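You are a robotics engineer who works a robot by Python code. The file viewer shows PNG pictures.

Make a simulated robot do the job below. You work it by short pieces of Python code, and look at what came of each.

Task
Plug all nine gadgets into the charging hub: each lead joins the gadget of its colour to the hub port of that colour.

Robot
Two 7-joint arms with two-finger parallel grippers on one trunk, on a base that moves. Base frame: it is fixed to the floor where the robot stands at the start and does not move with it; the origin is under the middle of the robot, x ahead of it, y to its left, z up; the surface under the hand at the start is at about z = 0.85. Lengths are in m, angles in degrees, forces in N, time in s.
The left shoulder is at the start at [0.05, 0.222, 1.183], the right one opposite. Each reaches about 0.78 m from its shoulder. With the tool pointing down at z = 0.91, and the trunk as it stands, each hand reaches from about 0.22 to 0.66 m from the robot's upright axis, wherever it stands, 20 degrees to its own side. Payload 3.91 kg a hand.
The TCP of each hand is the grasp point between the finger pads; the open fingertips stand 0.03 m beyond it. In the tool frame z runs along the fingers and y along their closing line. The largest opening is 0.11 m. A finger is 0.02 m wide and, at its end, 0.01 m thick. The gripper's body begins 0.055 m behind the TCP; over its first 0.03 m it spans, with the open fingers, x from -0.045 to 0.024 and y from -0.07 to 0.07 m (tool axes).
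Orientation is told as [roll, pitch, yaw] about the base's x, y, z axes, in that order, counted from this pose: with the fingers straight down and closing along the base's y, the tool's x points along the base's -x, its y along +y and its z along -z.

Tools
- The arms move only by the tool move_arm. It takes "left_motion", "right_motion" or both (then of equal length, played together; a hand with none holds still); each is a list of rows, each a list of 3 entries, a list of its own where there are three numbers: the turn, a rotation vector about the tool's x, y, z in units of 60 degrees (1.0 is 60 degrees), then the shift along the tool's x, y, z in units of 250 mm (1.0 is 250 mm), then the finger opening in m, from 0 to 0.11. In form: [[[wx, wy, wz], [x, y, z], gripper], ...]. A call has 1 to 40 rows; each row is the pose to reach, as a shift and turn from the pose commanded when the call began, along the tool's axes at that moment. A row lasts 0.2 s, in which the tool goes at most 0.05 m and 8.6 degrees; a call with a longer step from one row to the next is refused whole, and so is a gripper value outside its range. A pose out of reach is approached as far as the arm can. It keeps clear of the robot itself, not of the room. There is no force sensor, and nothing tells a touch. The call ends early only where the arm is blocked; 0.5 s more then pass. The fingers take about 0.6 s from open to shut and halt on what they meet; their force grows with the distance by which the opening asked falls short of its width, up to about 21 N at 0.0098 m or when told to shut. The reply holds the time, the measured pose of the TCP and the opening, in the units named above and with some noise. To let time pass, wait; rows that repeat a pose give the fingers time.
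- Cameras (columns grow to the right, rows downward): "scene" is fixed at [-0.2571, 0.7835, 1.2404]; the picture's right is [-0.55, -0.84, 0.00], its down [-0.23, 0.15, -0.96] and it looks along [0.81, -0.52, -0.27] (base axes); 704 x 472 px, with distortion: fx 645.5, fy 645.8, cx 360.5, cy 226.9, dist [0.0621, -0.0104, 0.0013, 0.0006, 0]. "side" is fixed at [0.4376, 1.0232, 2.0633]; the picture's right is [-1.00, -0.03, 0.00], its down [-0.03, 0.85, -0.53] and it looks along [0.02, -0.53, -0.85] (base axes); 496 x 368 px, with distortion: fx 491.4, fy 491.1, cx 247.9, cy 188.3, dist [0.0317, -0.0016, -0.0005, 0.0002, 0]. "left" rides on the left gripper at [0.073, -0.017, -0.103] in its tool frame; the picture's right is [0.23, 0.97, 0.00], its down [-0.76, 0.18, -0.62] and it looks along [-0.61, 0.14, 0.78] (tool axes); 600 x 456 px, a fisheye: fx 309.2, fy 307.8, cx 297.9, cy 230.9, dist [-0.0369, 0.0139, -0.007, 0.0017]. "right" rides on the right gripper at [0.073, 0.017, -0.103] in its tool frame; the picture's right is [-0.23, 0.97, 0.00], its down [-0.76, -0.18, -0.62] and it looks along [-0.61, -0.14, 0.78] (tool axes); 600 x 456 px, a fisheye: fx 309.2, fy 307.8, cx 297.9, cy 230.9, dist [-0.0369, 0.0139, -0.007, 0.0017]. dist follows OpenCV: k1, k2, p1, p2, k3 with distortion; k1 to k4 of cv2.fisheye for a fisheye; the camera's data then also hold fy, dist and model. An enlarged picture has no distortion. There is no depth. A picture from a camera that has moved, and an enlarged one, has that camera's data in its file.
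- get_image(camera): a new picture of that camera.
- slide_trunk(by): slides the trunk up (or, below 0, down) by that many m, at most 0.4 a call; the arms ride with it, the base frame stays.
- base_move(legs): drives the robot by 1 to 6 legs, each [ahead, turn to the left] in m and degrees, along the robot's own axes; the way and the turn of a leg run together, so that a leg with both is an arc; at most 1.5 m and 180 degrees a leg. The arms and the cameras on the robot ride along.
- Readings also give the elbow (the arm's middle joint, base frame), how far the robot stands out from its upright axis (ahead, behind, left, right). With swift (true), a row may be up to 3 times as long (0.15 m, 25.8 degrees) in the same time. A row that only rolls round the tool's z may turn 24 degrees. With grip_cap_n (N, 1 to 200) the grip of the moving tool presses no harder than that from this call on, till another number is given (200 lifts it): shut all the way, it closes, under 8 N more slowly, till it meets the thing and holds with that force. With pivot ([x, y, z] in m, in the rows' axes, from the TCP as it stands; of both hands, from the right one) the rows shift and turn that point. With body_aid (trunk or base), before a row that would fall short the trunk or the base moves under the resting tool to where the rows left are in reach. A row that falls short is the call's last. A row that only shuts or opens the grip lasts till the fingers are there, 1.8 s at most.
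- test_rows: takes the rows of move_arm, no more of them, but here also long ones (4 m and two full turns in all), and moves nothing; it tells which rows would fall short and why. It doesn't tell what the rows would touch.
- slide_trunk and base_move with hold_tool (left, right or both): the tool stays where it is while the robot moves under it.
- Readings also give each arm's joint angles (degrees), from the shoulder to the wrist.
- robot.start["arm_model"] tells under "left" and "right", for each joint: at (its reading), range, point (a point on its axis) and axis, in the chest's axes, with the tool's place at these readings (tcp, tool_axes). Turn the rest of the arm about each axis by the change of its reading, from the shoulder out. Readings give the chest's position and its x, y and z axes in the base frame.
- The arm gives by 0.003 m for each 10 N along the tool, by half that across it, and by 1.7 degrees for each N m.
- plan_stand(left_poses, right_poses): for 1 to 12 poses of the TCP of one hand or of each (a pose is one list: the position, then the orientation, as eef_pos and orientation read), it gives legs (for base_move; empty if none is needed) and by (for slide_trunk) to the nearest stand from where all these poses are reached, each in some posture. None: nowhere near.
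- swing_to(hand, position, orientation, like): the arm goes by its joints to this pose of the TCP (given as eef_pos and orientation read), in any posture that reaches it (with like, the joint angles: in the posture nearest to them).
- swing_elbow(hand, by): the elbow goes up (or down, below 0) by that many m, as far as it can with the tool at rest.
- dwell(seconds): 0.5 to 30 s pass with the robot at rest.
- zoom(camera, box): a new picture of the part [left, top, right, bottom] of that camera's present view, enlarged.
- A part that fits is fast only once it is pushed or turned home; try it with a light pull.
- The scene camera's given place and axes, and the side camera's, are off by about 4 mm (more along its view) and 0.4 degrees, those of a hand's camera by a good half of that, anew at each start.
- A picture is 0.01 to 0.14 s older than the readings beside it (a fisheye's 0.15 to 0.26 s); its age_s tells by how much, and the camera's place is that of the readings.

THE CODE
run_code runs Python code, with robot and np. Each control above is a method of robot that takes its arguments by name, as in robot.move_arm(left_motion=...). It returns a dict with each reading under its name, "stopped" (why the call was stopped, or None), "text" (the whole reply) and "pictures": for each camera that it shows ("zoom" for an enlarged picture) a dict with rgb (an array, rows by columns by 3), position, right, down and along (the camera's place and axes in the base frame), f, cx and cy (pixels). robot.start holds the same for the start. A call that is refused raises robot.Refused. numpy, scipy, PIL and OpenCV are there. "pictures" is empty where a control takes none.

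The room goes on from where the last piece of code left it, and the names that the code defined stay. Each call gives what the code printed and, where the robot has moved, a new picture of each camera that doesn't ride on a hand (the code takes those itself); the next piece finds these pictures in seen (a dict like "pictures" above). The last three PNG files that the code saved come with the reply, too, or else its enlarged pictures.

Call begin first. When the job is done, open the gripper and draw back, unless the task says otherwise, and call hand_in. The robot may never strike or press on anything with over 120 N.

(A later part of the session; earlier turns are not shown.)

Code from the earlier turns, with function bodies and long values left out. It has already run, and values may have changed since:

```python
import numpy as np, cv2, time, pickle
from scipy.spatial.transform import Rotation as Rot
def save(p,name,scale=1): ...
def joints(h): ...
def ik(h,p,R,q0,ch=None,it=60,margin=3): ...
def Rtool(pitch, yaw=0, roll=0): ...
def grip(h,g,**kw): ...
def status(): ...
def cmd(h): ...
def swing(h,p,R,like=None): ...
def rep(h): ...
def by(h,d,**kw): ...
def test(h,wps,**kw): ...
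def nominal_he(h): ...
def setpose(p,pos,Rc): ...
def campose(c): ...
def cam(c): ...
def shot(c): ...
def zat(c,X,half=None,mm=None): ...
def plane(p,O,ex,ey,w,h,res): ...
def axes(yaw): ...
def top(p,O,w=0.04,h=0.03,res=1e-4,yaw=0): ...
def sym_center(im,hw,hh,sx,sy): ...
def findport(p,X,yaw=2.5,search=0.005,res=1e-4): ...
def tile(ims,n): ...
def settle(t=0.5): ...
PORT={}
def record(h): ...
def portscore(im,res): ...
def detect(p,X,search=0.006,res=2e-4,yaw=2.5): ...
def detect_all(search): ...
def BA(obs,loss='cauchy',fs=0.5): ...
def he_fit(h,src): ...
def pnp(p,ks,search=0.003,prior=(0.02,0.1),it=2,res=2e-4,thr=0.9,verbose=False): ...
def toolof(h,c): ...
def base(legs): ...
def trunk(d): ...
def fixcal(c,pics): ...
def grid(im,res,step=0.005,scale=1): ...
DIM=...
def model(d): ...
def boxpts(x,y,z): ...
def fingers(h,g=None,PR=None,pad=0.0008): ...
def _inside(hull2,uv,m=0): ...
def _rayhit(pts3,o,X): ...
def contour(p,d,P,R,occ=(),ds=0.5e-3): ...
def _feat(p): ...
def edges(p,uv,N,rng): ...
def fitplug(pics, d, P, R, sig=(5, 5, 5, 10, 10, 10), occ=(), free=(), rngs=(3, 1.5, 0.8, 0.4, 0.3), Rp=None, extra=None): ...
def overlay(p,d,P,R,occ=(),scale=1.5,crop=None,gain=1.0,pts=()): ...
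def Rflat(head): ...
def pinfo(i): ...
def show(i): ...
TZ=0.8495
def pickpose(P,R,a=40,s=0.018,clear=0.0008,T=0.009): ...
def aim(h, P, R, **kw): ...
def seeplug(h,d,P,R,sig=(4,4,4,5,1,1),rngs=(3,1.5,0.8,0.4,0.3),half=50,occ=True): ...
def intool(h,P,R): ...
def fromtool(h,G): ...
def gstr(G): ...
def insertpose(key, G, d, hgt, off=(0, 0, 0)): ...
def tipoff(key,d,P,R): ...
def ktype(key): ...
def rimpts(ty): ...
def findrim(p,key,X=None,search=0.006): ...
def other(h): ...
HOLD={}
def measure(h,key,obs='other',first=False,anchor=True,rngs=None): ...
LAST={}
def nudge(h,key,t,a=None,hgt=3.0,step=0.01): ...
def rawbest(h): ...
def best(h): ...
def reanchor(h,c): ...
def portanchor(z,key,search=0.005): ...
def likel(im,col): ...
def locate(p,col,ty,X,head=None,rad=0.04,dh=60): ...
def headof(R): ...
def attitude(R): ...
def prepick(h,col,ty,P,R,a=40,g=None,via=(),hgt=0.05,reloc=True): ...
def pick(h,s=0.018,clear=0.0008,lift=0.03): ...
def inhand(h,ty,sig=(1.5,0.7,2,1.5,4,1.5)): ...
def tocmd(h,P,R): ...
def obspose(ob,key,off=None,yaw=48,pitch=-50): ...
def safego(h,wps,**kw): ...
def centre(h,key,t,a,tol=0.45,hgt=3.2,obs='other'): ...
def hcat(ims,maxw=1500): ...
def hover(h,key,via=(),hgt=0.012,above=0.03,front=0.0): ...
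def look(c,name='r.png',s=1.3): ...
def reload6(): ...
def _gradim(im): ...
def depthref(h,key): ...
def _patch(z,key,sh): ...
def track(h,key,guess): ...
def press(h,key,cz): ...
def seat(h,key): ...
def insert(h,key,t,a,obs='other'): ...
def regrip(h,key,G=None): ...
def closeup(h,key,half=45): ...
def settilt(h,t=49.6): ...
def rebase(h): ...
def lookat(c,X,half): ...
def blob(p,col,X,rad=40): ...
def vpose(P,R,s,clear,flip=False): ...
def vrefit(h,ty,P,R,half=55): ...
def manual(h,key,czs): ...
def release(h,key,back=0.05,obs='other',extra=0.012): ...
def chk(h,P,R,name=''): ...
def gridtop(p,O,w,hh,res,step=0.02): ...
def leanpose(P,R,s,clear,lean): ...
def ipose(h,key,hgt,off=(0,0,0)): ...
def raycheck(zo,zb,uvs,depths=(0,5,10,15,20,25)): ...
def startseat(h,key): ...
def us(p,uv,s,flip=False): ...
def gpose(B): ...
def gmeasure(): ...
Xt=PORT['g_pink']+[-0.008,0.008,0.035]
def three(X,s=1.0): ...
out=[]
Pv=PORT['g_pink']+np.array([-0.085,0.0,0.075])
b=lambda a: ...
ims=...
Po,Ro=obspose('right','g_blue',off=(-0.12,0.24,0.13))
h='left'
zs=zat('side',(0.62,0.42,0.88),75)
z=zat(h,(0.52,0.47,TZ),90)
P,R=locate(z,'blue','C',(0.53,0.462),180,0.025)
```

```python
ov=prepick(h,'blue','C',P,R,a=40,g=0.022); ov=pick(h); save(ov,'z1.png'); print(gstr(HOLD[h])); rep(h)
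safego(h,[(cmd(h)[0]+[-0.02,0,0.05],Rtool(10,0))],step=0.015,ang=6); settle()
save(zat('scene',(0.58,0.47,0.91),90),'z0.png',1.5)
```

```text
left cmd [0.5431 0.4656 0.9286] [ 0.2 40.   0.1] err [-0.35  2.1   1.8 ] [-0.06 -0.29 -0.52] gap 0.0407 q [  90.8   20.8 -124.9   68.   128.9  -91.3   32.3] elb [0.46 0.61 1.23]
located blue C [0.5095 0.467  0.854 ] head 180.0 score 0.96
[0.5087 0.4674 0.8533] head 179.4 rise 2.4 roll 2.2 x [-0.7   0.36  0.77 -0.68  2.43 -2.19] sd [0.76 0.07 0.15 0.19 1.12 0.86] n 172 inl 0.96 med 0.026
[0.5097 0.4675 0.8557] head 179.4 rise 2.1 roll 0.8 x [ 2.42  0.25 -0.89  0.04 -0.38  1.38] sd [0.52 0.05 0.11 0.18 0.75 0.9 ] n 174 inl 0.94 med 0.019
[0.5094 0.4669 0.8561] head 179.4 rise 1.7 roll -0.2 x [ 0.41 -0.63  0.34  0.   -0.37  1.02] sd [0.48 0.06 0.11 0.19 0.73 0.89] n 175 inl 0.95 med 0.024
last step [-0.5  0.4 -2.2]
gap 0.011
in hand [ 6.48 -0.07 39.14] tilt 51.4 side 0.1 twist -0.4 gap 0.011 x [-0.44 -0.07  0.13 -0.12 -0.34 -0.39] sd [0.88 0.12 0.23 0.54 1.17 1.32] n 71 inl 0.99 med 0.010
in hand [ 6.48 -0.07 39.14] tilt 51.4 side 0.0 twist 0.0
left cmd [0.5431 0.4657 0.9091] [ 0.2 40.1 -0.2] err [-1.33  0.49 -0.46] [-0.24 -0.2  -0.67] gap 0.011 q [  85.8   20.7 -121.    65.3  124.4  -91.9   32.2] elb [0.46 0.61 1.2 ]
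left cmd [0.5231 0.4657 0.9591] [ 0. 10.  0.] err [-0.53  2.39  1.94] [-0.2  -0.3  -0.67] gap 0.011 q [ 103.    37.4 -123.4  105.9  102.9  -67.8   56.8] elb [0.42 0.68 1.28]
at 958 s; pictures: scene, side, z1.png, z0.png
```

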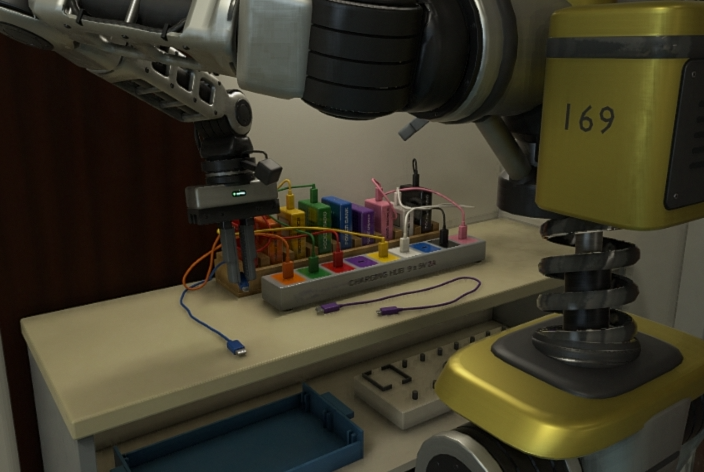

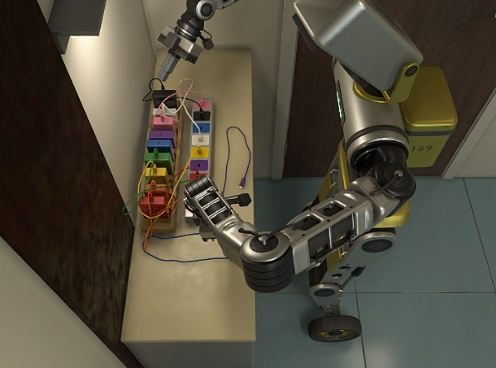

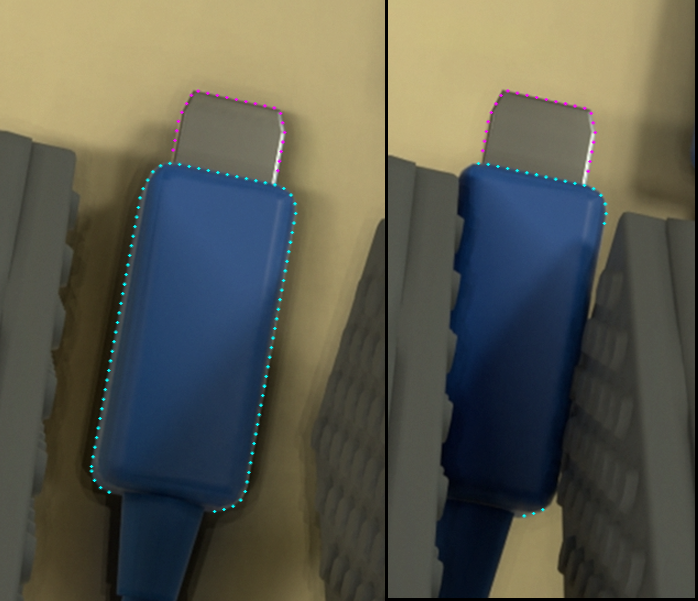

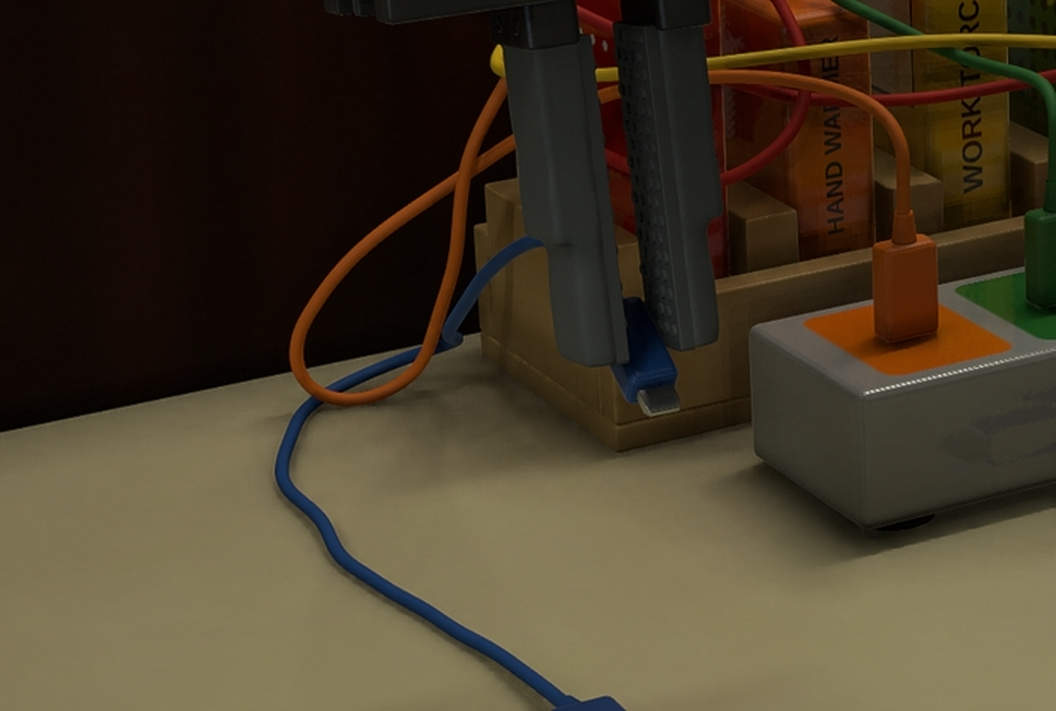

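```python
settilt(h,50.8)
safego(h,[(np.array([0.50,0.46,1.05]),Rtool(-5,0)),(np.array([0.52,0.42,1.11]),Rtool(-20,0))],step=0.02,ang=6); settle()
a1=zat('scene',(0.6,0.42,0.97),110)['rgb']
safego(h,[(np.array([0.59,0.32,1.10]),Rtool(-40,2)),(np.array([0.65,0.23,1.07]),Rtool(-50,2.5))],step=0.02,ang=6); settle()
a2=zat('scene',(0.6,0.38,0.97),120)['rgb']; save(hcat([a1,a2]),'z0.png'); save(shot('right')['rgb'][::-1,::-1],'r.png',1.5)
```

```text
left cmd [0.52 0.42 1.11] [  0. -20.   0.] err [-2.6  1.2 -0.5] [-0.19 -0.1  -0.47] gap 0.011 q [ 126.4   39.3 -115.9  129.1   90.5  -68.8   83.5] elb [0.37 0.69 1.37]
left cmd [0.65 0.23 1.07] [ -0.  -50.    2.5] err [-3.9  1.5  0.6] [-0.12 -0.11 -0.35] gap 0.011 q [ 112.3   -5.2 -119.3   95.3   57.3  -68.6  113.4] elb [0.46 0.47 1.33]
at 964 s; pictures: scene, side, z0.png, r.png
```

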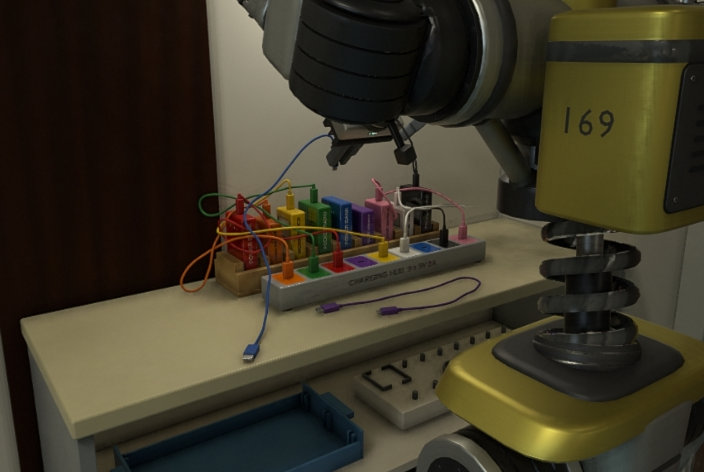

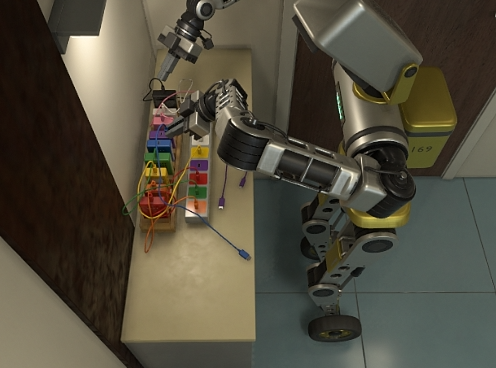

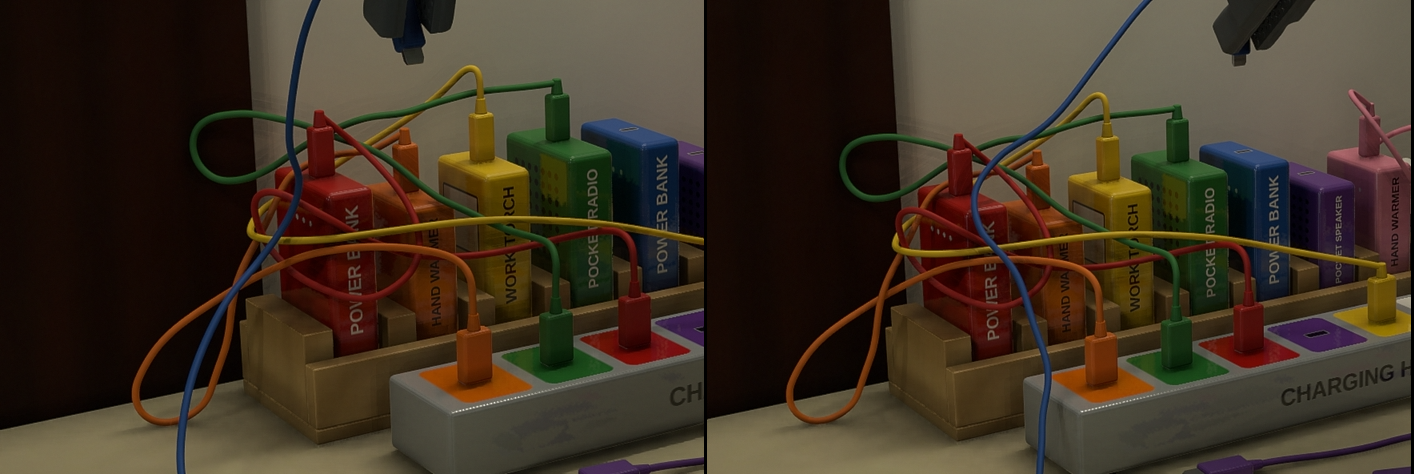

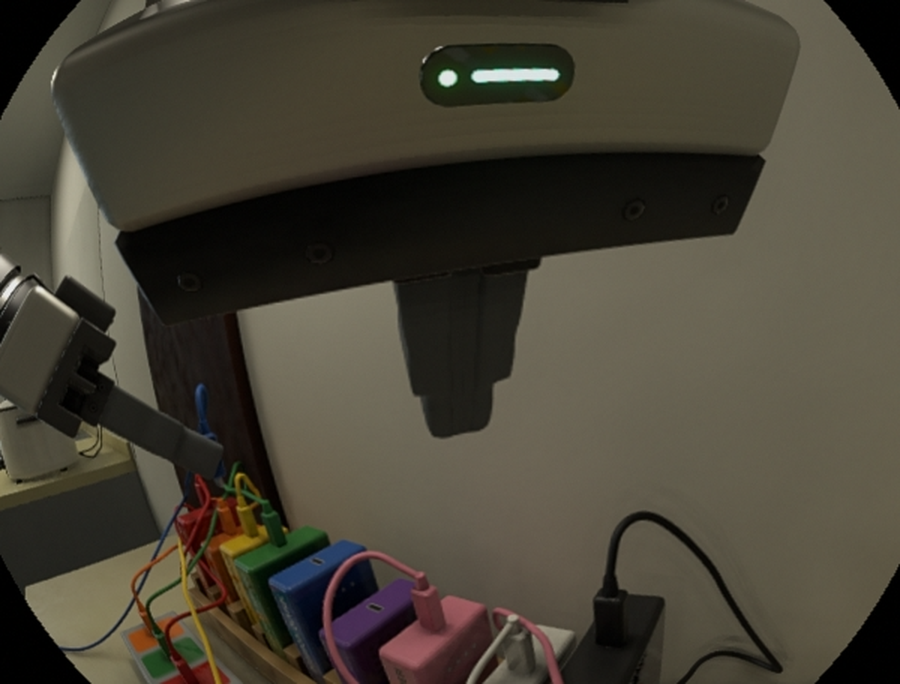

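```python
def whereA():
    z=zat('side',(0.47,0.49,0.854),25); P,R=locate(z,'blue','A',(0.46,0.495),None,0.03); return z
z0_=whereA()
hover(h,'g_blue',hgt=0.014,above=0.025)
t,a=measure(h,'g_blue',first=True); save(hcat(LAST['ims']+LAST['vs']),'z0.png'); rep(h); z1_=whereA(); save(hcat([z0_['rgb'],z1_['rgb']]),'z1.png')
```

```text
located blue A [0.449  0.4901 0.854 ] head 144 score 0.83
left cmd [0.6837 0.2053 1.0197] [  0.2 -51.    2.6] err [-4.78  2.38 -0.55] [-0.37 -0.16 -0.7 ] gap 0.011 q [ 101.6  -10.6 -121.3   81.3   51.1  -66.   110.9] elb [0.47 0.45 1.28]
tip [-2.82  0.77 11.44] ang [-0.2 -1.  -0.1] rim 0.54 0.63 inl 0.98 n 128 in hand [ 6.5  -0.06 39.15] tilt 49.8 side -0.0 twist -0.1
left cmd [0.6837 0.2053 1.0197] [  0.2 -51.    2.6] err [-4.88  2.28 -0.45] [-0.37 -0.16 -0.7 ] gap 0.011 q [ 101.6  -10.6 -121.3   81.4   51.1  -66.   110.9] elb [0.47 0.45 1.28]
located blue A [0.4525 0.4874 0.854 ] head 140 score 0.81
at 966 s; pictures: scene, side, z0.png, z1.png
```

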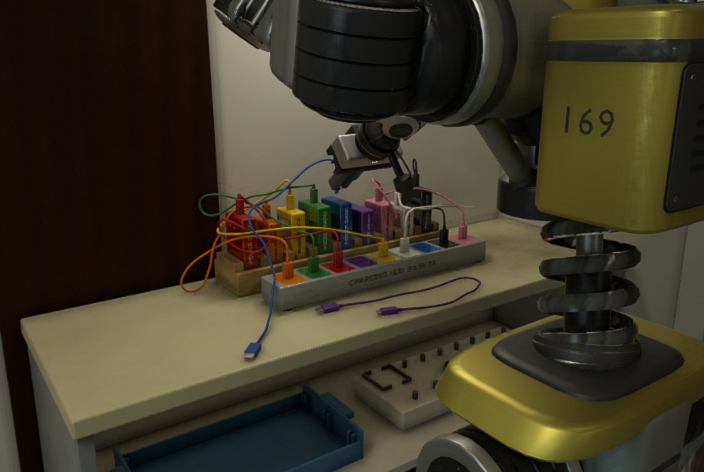

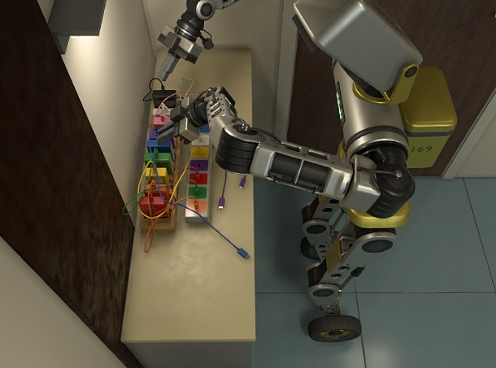

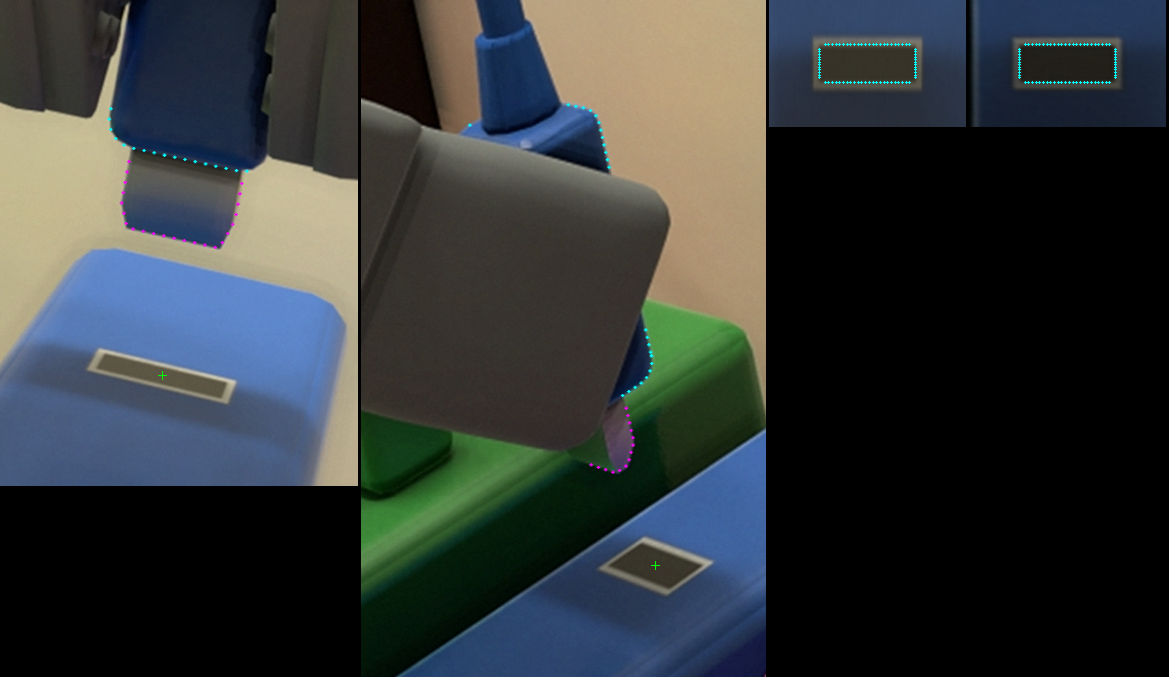

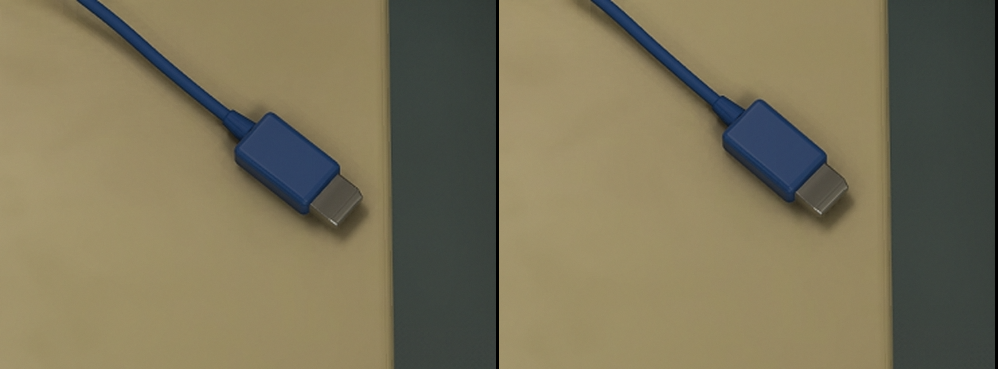

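```python
ok=insert(h,'g_blue',t,a); print(ok)
```

```text
tip [0.39 0.2  3.78] ang [ 0.4 -0.2 -0. ] rim 0.34 0.49 inl 1.00 n 120 in hand [ 6.49 -0.06 39.14] tilt 49.7 side 0.0 twist -0.1
   cz -3.5 tip -1.40 shoulder 5.10 lag 2.1 (read 0.8) dy -1.0 ncc 0.77 slip 0.02
   cz -7.5 tip -2.90 shoulder 3.60 lag 4.6 (read 3.2) dy -0.8 ncc 0.74 slip -0.04
   cz -11.0 tip -6.40 shoulder 0.10 lag 4.6 (read 4.1) dy -0.6 ncc 0.58 slip 0.05
   cz -12.8 tip -7.15 shoulder -0.65 lag 5.6 (read 3.8) dy -0.6 ncc 0.52 slip 0.44
   cz -14.1 tip -7.25 shoulder -0.75 lag 6.9 (read 5.0) dy -0.6 ncc 0.48 slip 0.02
True
at 973 s; pictures: scene, side, z0.png, z1.png
```

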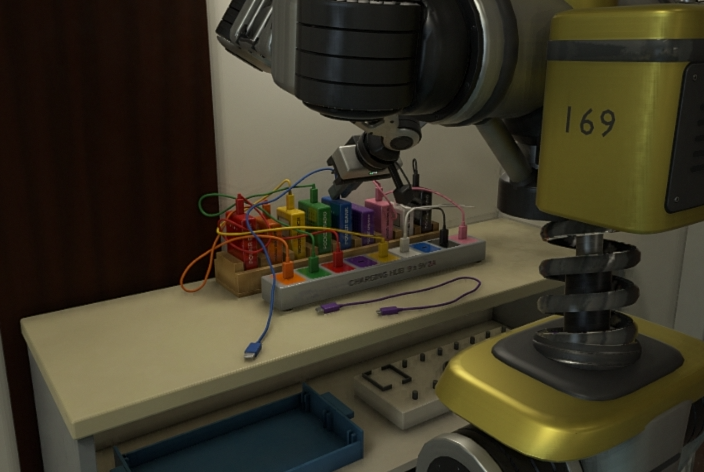

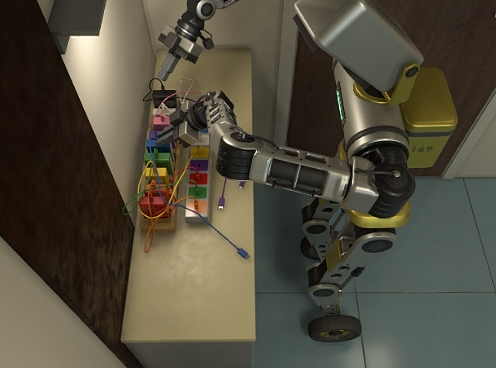

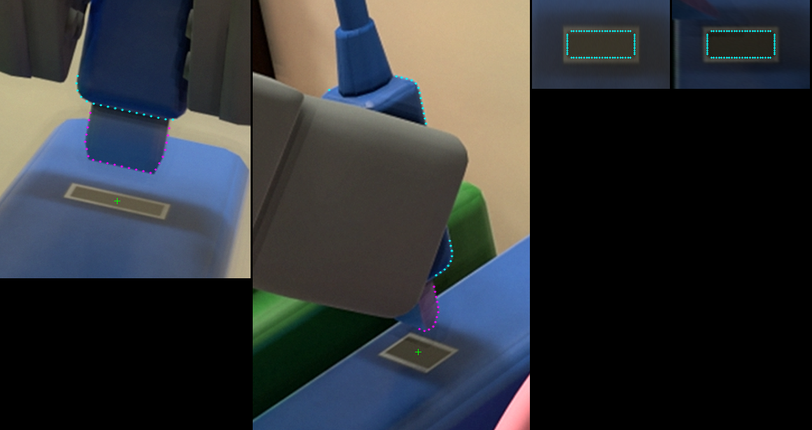

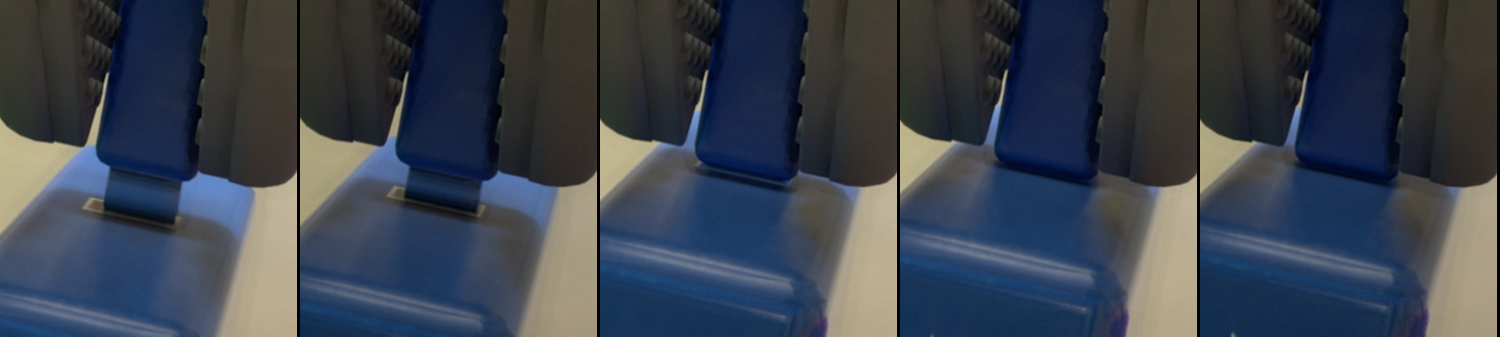

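```python
save(release(h,'g_blue',back=0.022,extra=0.010),'z2.png',0.8); save(three(PORT['g_blue']+[0,0,0.03],1.6),'z0.png')
```

```text
at 976 s; pictures: scene, side, z2.png, z0.png
```

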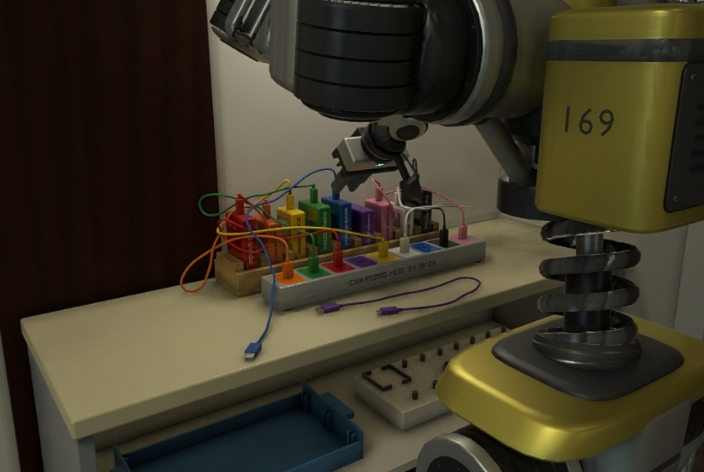

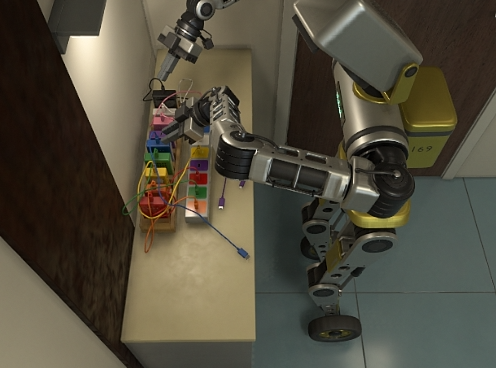

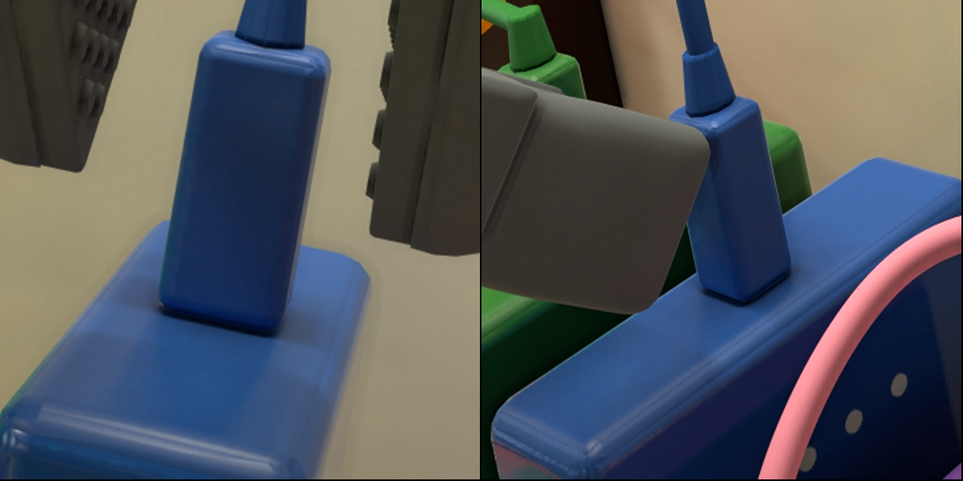

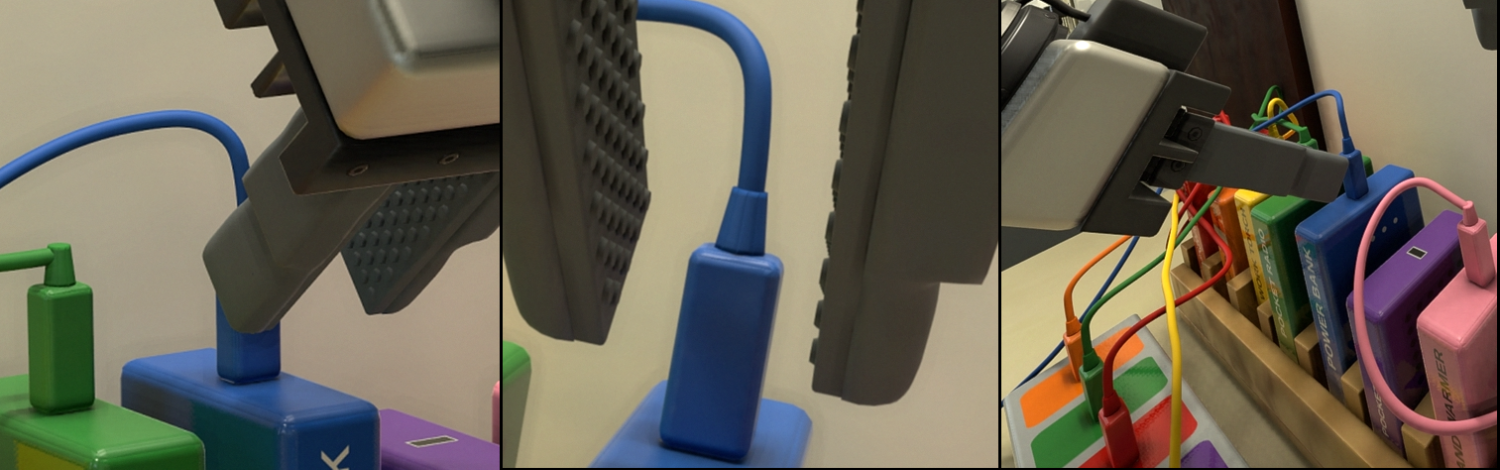

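```python
by('left',-0.06*cmd('left')[1][:,2],step=0.015,verbose=False)
Po,Ro=obspose('left','h_purple',off=(-0.125,0.245,0.15)); print(Po,Po+0.03*Ro[:,2])
safego('left',[(np.array([0.58,0.30,1.10]),Rtool(-45,-20)),(Po+[-0.02,0.08,0.06],Ro)],g=0.0); OBS=(Po,Ro)
h='right'
safego(h,[(np.array([0.60,0.08,1.10]),Rtool(-30,20)),(np.array([0.52,0.18,1.05]),Rtool(0,-30)),(np.array([0.51,0.27,1.0]),Rtool(20,-85))],g=0.04,ang=8); settle()
z=zat(h,(0.53,0.33,TZ),80); P,R=locate(z,'purple','A',(0.53,0.327),88,0.025)
save(shot('right')['rgb'][::-1,::-1],'r.png',1.5); status()
```

```text
[0.5696 0.386  1.0306] [0.585  0.3689 1.0113]
left cmd [0.5496 0.466  1.0906] [  0. -50. -48.] err [-0.04  0.44  0.73] [ 0.01 -0.16 -0.65] gap 0.0 q [ 119.8   72.1 -127.   130.3   85.7  -27.9    7.1] elb [0.27 0.78 1.27]
right cmd [0.51 0.27 1.  ] [ -0.  20. -85.] err [ 4.7 -0.8  2.8] [-0.25  0.55 -0.1 ] gap 0.0401 q [ 100.7   31.1 -111.7  114.7   96.9  -52.3  167.6] elb [ 0.47 -0.06  1.27]
located purple A [0.531 0.339 0.854] head 88 score 0.73
left [0.5497, 0.4665, 1.091] [0.0, -50.2, -48.6] 0.0 [119.5, 72.1, -126.9, 130.3, 85.4, -27.7, 7.3] elbow [0.2655, 0.783, 1.2702]
right [0.5147, 0.2691, 1.0027] [-0.6, 19.7, -85.4] 0.0401 [100.7, 31.1, -111.7, 114.6, 96.9, -52.3, 167.6] elbow [0.4735, -0.0606, 1.2731]
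base [0.1433, 0.2783, 3.2] chest [0.144, 0.2783, 1.2299] out [0.444, 0.293, 0.569, 0.426] t 986.0 [-0.473, 0.01]
at 986 s; pictures: scene, side, r.png
```

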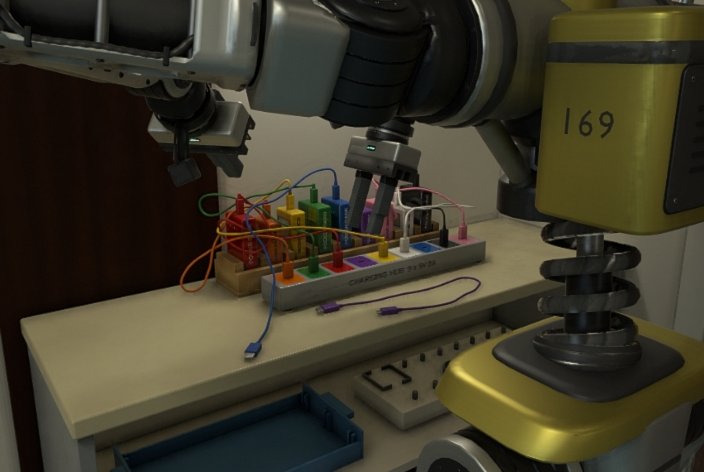

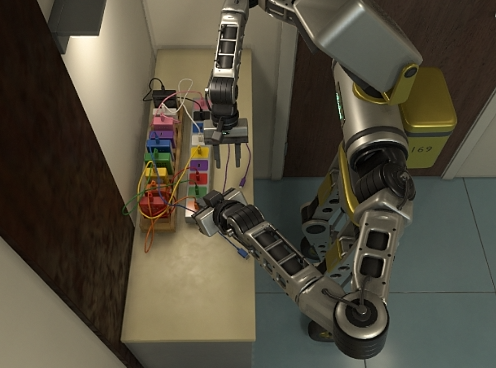

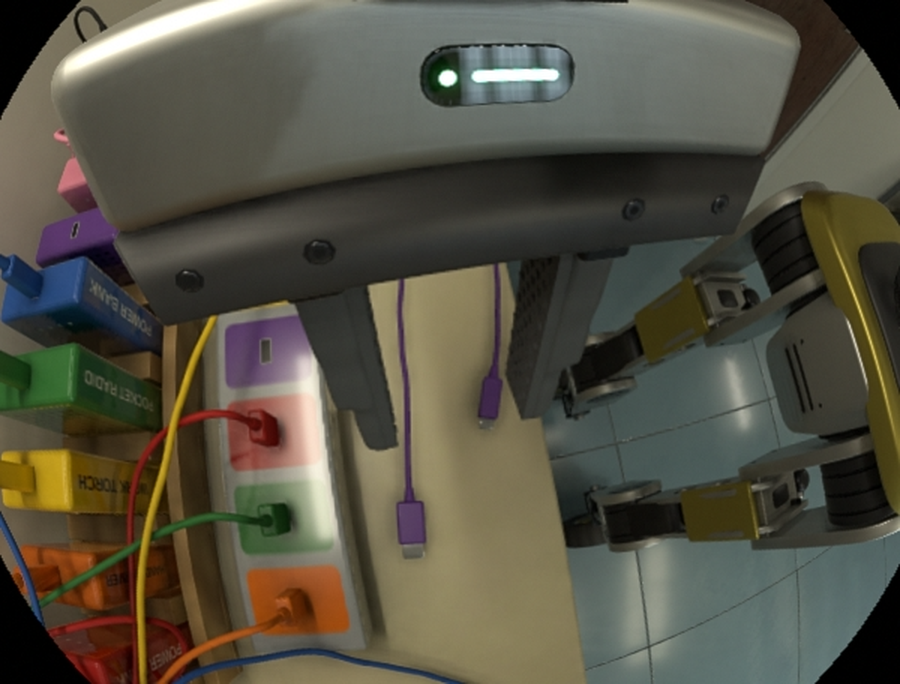

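```python
src='''
def ypose(P,R,a,s,dyaw,clear=0.0008):
    Pt,Rt=pickpose(P,R,a,s,clear); C=P-0.012*R[:,2]; Z=Rot.from_euler('z',dyaw,degrees=True).as_matrix()
    return C+Z@(Pt-C),Z@Rt
def ypick(h,ty,P,R,a,dyaw,g,s=0.018,lift=0.03):
    d=DIM[ty]
    for hg in (0.012,0.003):
        Pt,Rt=ypose(P,R,a,s,dyaw); aim(h,Pt+[0,0,hg],Rt,g=g,verbose=False,step=0.01); settle()
        P,R,i,ov=vrefit(h,ty,P,R,50)
        if i['inl']<0.6: save(ov,'bad.png'); raise RuntimeError('poor fit')
    Pt,Rt=ypose(P,R,a,s,dyaw); aim(h,Pt,best(h)[1],verbose=False); print('gap',grip(h,0.0))
    C=P-0.012*R[:,2]; Z=Rot.from_euler('z',dyaw,degrees=True).as_matrix(); G=intool(h,C+Z@(P-C),Z@R)
    HOLD[h]=(G[0]*[1,0,1],Rot.from_euler('y',np.arctan2(G[1][0,2],G[1][2,2])).as_matrix())
    by(h,(0,0,lift),step=0.012,verbose=False); settle(); return tile([ov,inhand(h,ty)],2)
'''
open('lib12.py','a').write(src); exec(src)
Pt,Rt=tocmd(h,*ypose(P,R,40,0.018,-9)); wp=[(Pt+[0,0,0.07],Rt),(Pt+[0,0,0.04],Rt)]
print(test(h,wp+[(Pt,Rt)])); print(ik(h,Pt,Rt,joints(h),it=200))
```

```text
every row is in reach
(array([ 42.1926,  33.0127, -73.4344, 105.4947,  56.6978, -49.1548, 168.5059]), np.float64(1.36786916150384e-05))
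at 986 s; pictures: scene, side
```

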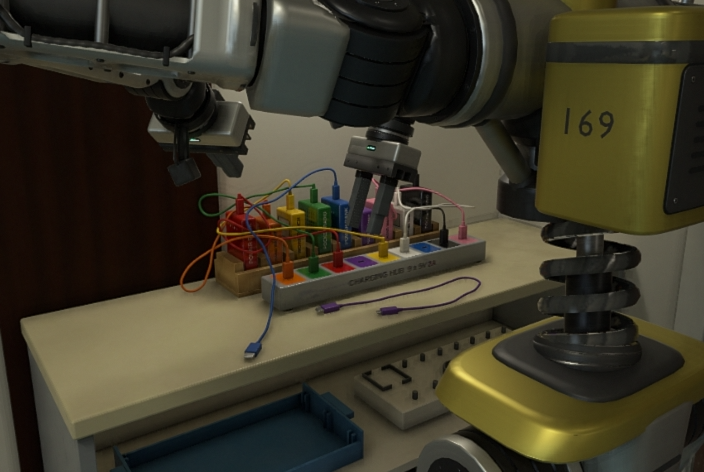

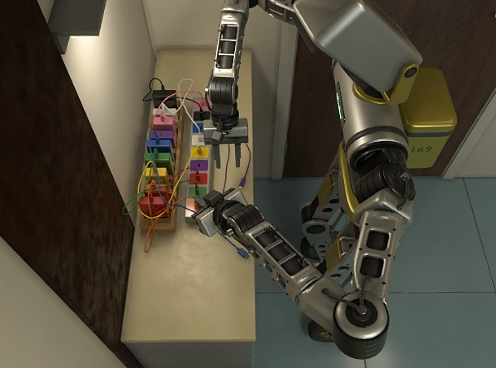

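```python
safego(h,wp,g=0.04,step=0.02,ang=5); settle()
z=zat(h,P-0.01*R[:,2],70); P,R=locate(z,'purple','A',P-0.013*R[:,2],headof(R),0.015,24); P,R,i,ov=vrefit(h,'A',P,R)
save(ov,'z0.png'); save(zat('side',(0.56,0.26,0.92),50),'z1.png',1.6); save(shot('right')['rgb'][::-1,::-1],'r.png',1.5)
```

```text
right cmd [0.5288 0.3091 0.9163] [   0.1   40.1 -101.1] err [0.95 1.52 2.21] [-0.19  0.66 -0.13] gap 0.0401 q [ 17.2  12.9 -34.3 110.2  44.1 -82.3 149.6] elb [0.31 0.01 0.96]
located purple A [0.531 0.338 0.854] head 88.0 score 0.83
[0.5312 0.338  0.8531] head 86.6 rise -0.1 roll 0.1 x [-0.95  0.23  0.01 -1.39 -0.09 -0.13] sd [0.46 0.05 0.1  0.17 0.91 0.85] n 206 inl 0.96 med 0.021
at 990 s; pictures: scene, side, z0.png, z1.png, r.png
```

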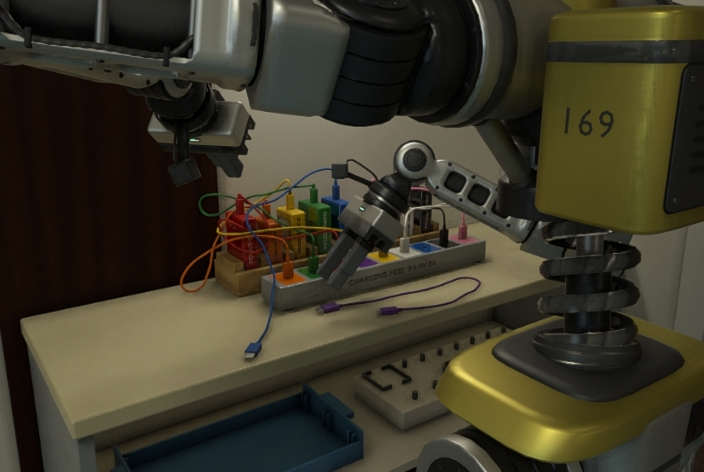

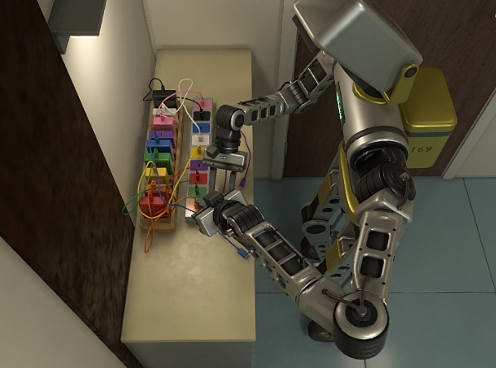

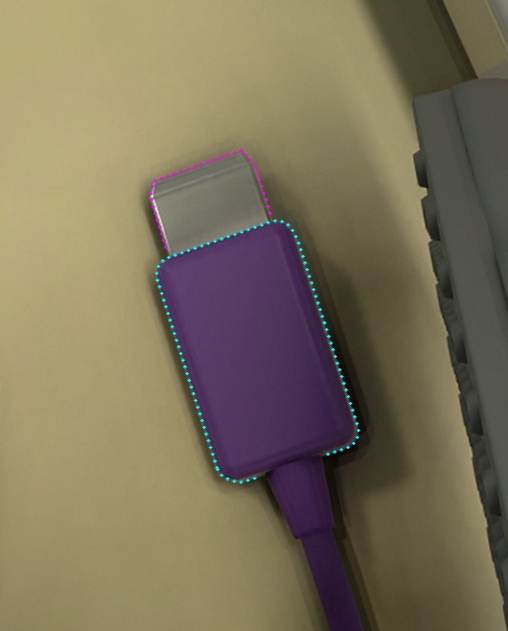

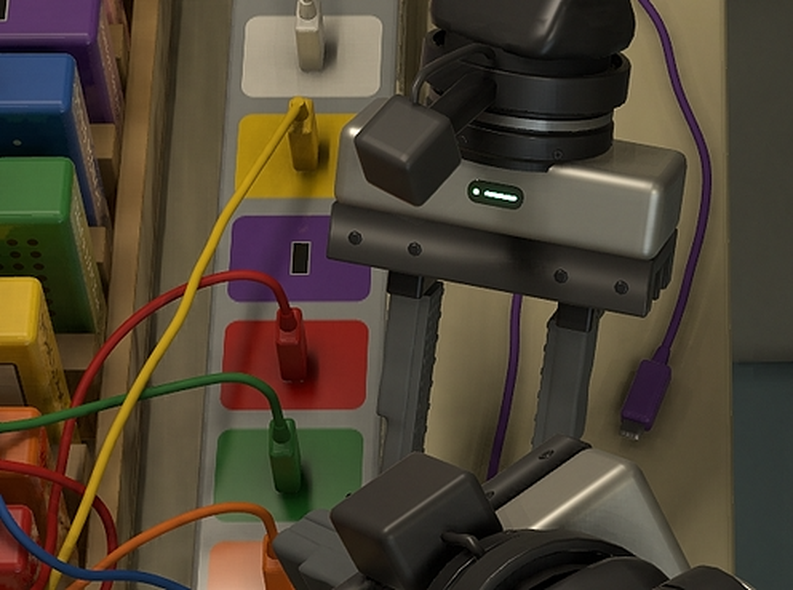

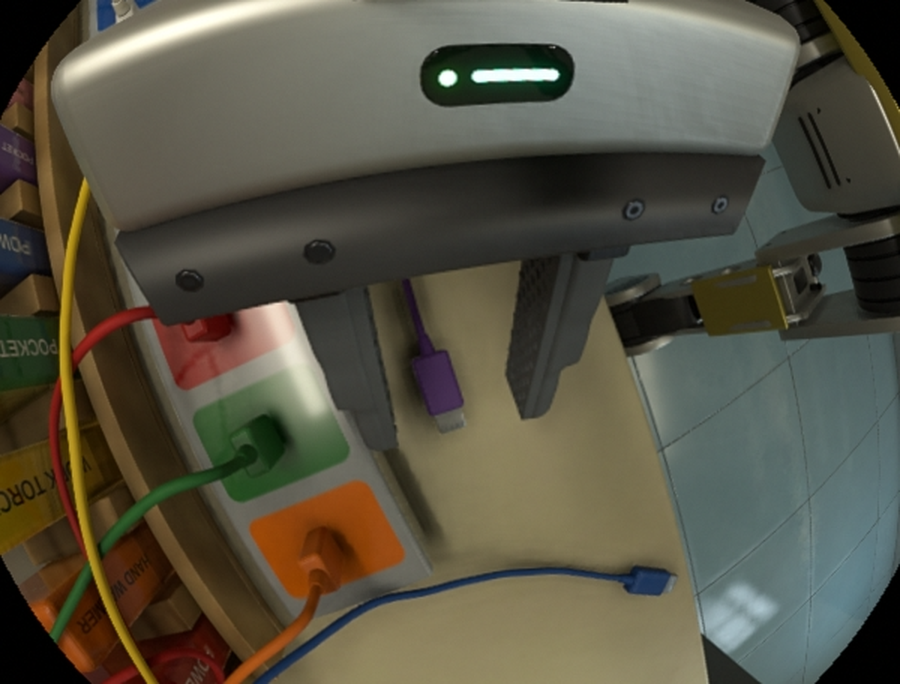

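```python
ov=ypick(h,'A',P,R,40,-8,0.026); save(ov,'z1.png'); rep(h); print(gstr(HOLD[h]))
```

```text
[0.5315 0.3386 0.8541] head 86.4 rise -0.0 roll 1.3 x [ 1.04  0.25  0.6  -0.18  0.08 -1.19] sd [0.35 0.05 0.1  0.19 0.8  0.8 ] n 209 inl 0.92 med 0.023
[0.5318 0.3385 0.8538] head 86.5 rise -0.0 roll 1.5 x [-0.27  0.34 -0.08  0.09 -0.01 -0.14] sd [0.35 0.06 0.1  0.2  0.82 0.85] n 209 inl 0.87 med 0.023
gap 0.0151
in hand [ 6.3  -0.01 40.41] tilt 51.7 side 0.6 twist 0.4 gap 0.0151 x [-0.99 -0.01  0.82 -0.55  1.78  0.43] sd [0.69 0.12 0.21 0.46 0.96 1.23] n 106 inl 0.69 med 0.030
right cmd [0.5297 0.309  0.9057] [   0.2   40.2 -101.6] err [-0.05 -0.8   3.24] [-0.22  0.74 -0.4 ] gap 0.0151 q [ 15.7  12.8 -33.9 109.7  42.9 -81.  148.9] elb [0.3  0.01 0.95]
in hand [ 6.3  -0.01 40.41] tilt 51.7 side 0.0 twist 0.0
at 996 s; pictures: scene, side, z1.png
```

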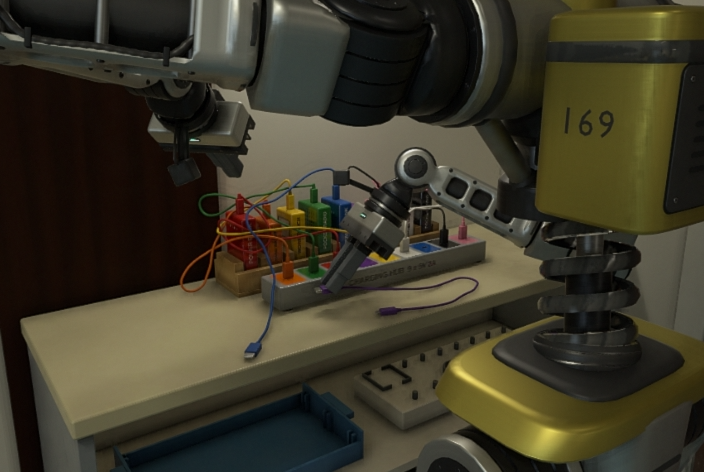

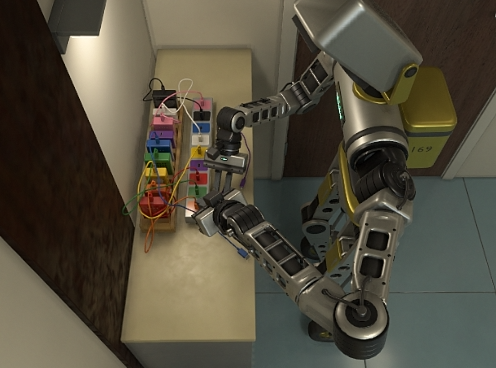

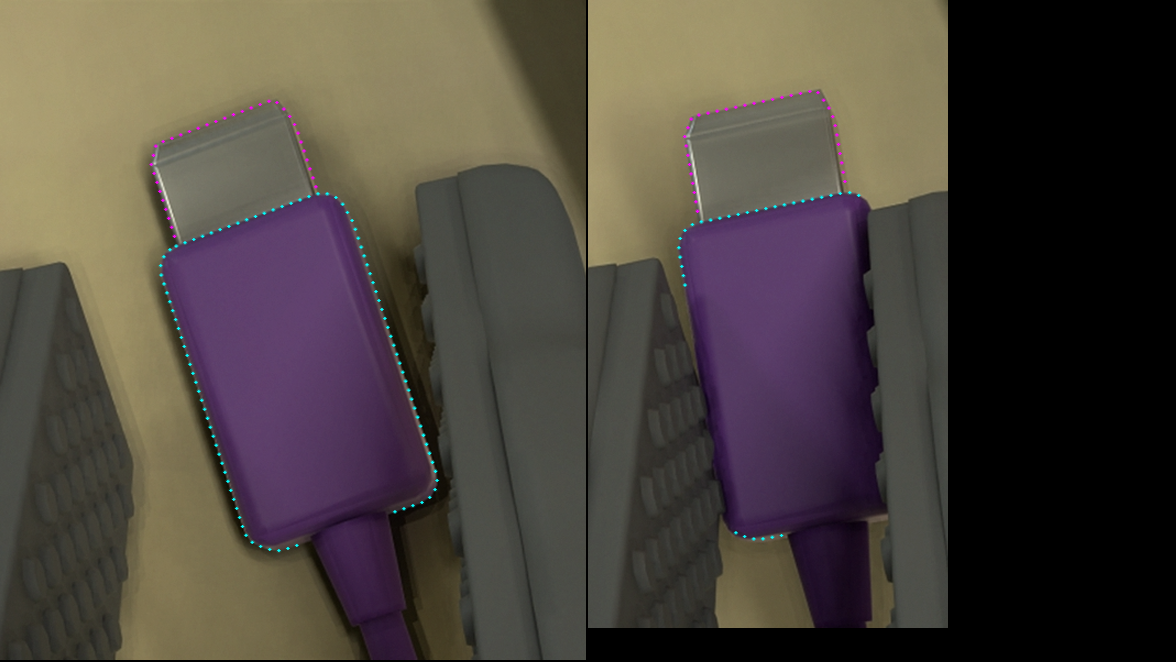

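```python
safego(h,[(np.array([0.525,0.31,0.97]),Rtool(25,-90)),(np.array([0.535,0.29,1.01]),Rtool(0,-50))],step=0.018,ang=6); settle()
X=np.array([0.53,0.2,0.92]); a1=zat('scene',X,110)['rgb']
safego(h,[(np.array([0.545,0.25,1.0]),Rtool(-30,-15))],step=0.018,ang=6); settle()
a2=zat('scene',X,110)['rgb']; save(hcat([a1,a2]),'z0.png'); save(zat('side',X,70),'z1.png',1.5)
```

```text
right cmd [0.535 0.29  1.01 ] [  0.   0. -50.] err [ 1.1 -0.6  4. ] [-0.14  0.79 -0.5 ] gap 0.0151 q [  69.4   15.   -71.7  100.2   72.7 -105.7  133.4] elb [0.48 0.02 1.13]
right cmd [0.545 0.25  1.   ] [  0. -30. -15.] err [2.3 0.9 2.7] [-0.32  0.5  -0.15] gap 0.0151 q [ 82.   20.2 -95.3 117.6  53.2 -99.8 114.8] elb [ 0.49 -0.01  1.19]
at 1002 s; pictures: scene, side, z0.png, z1.png
```

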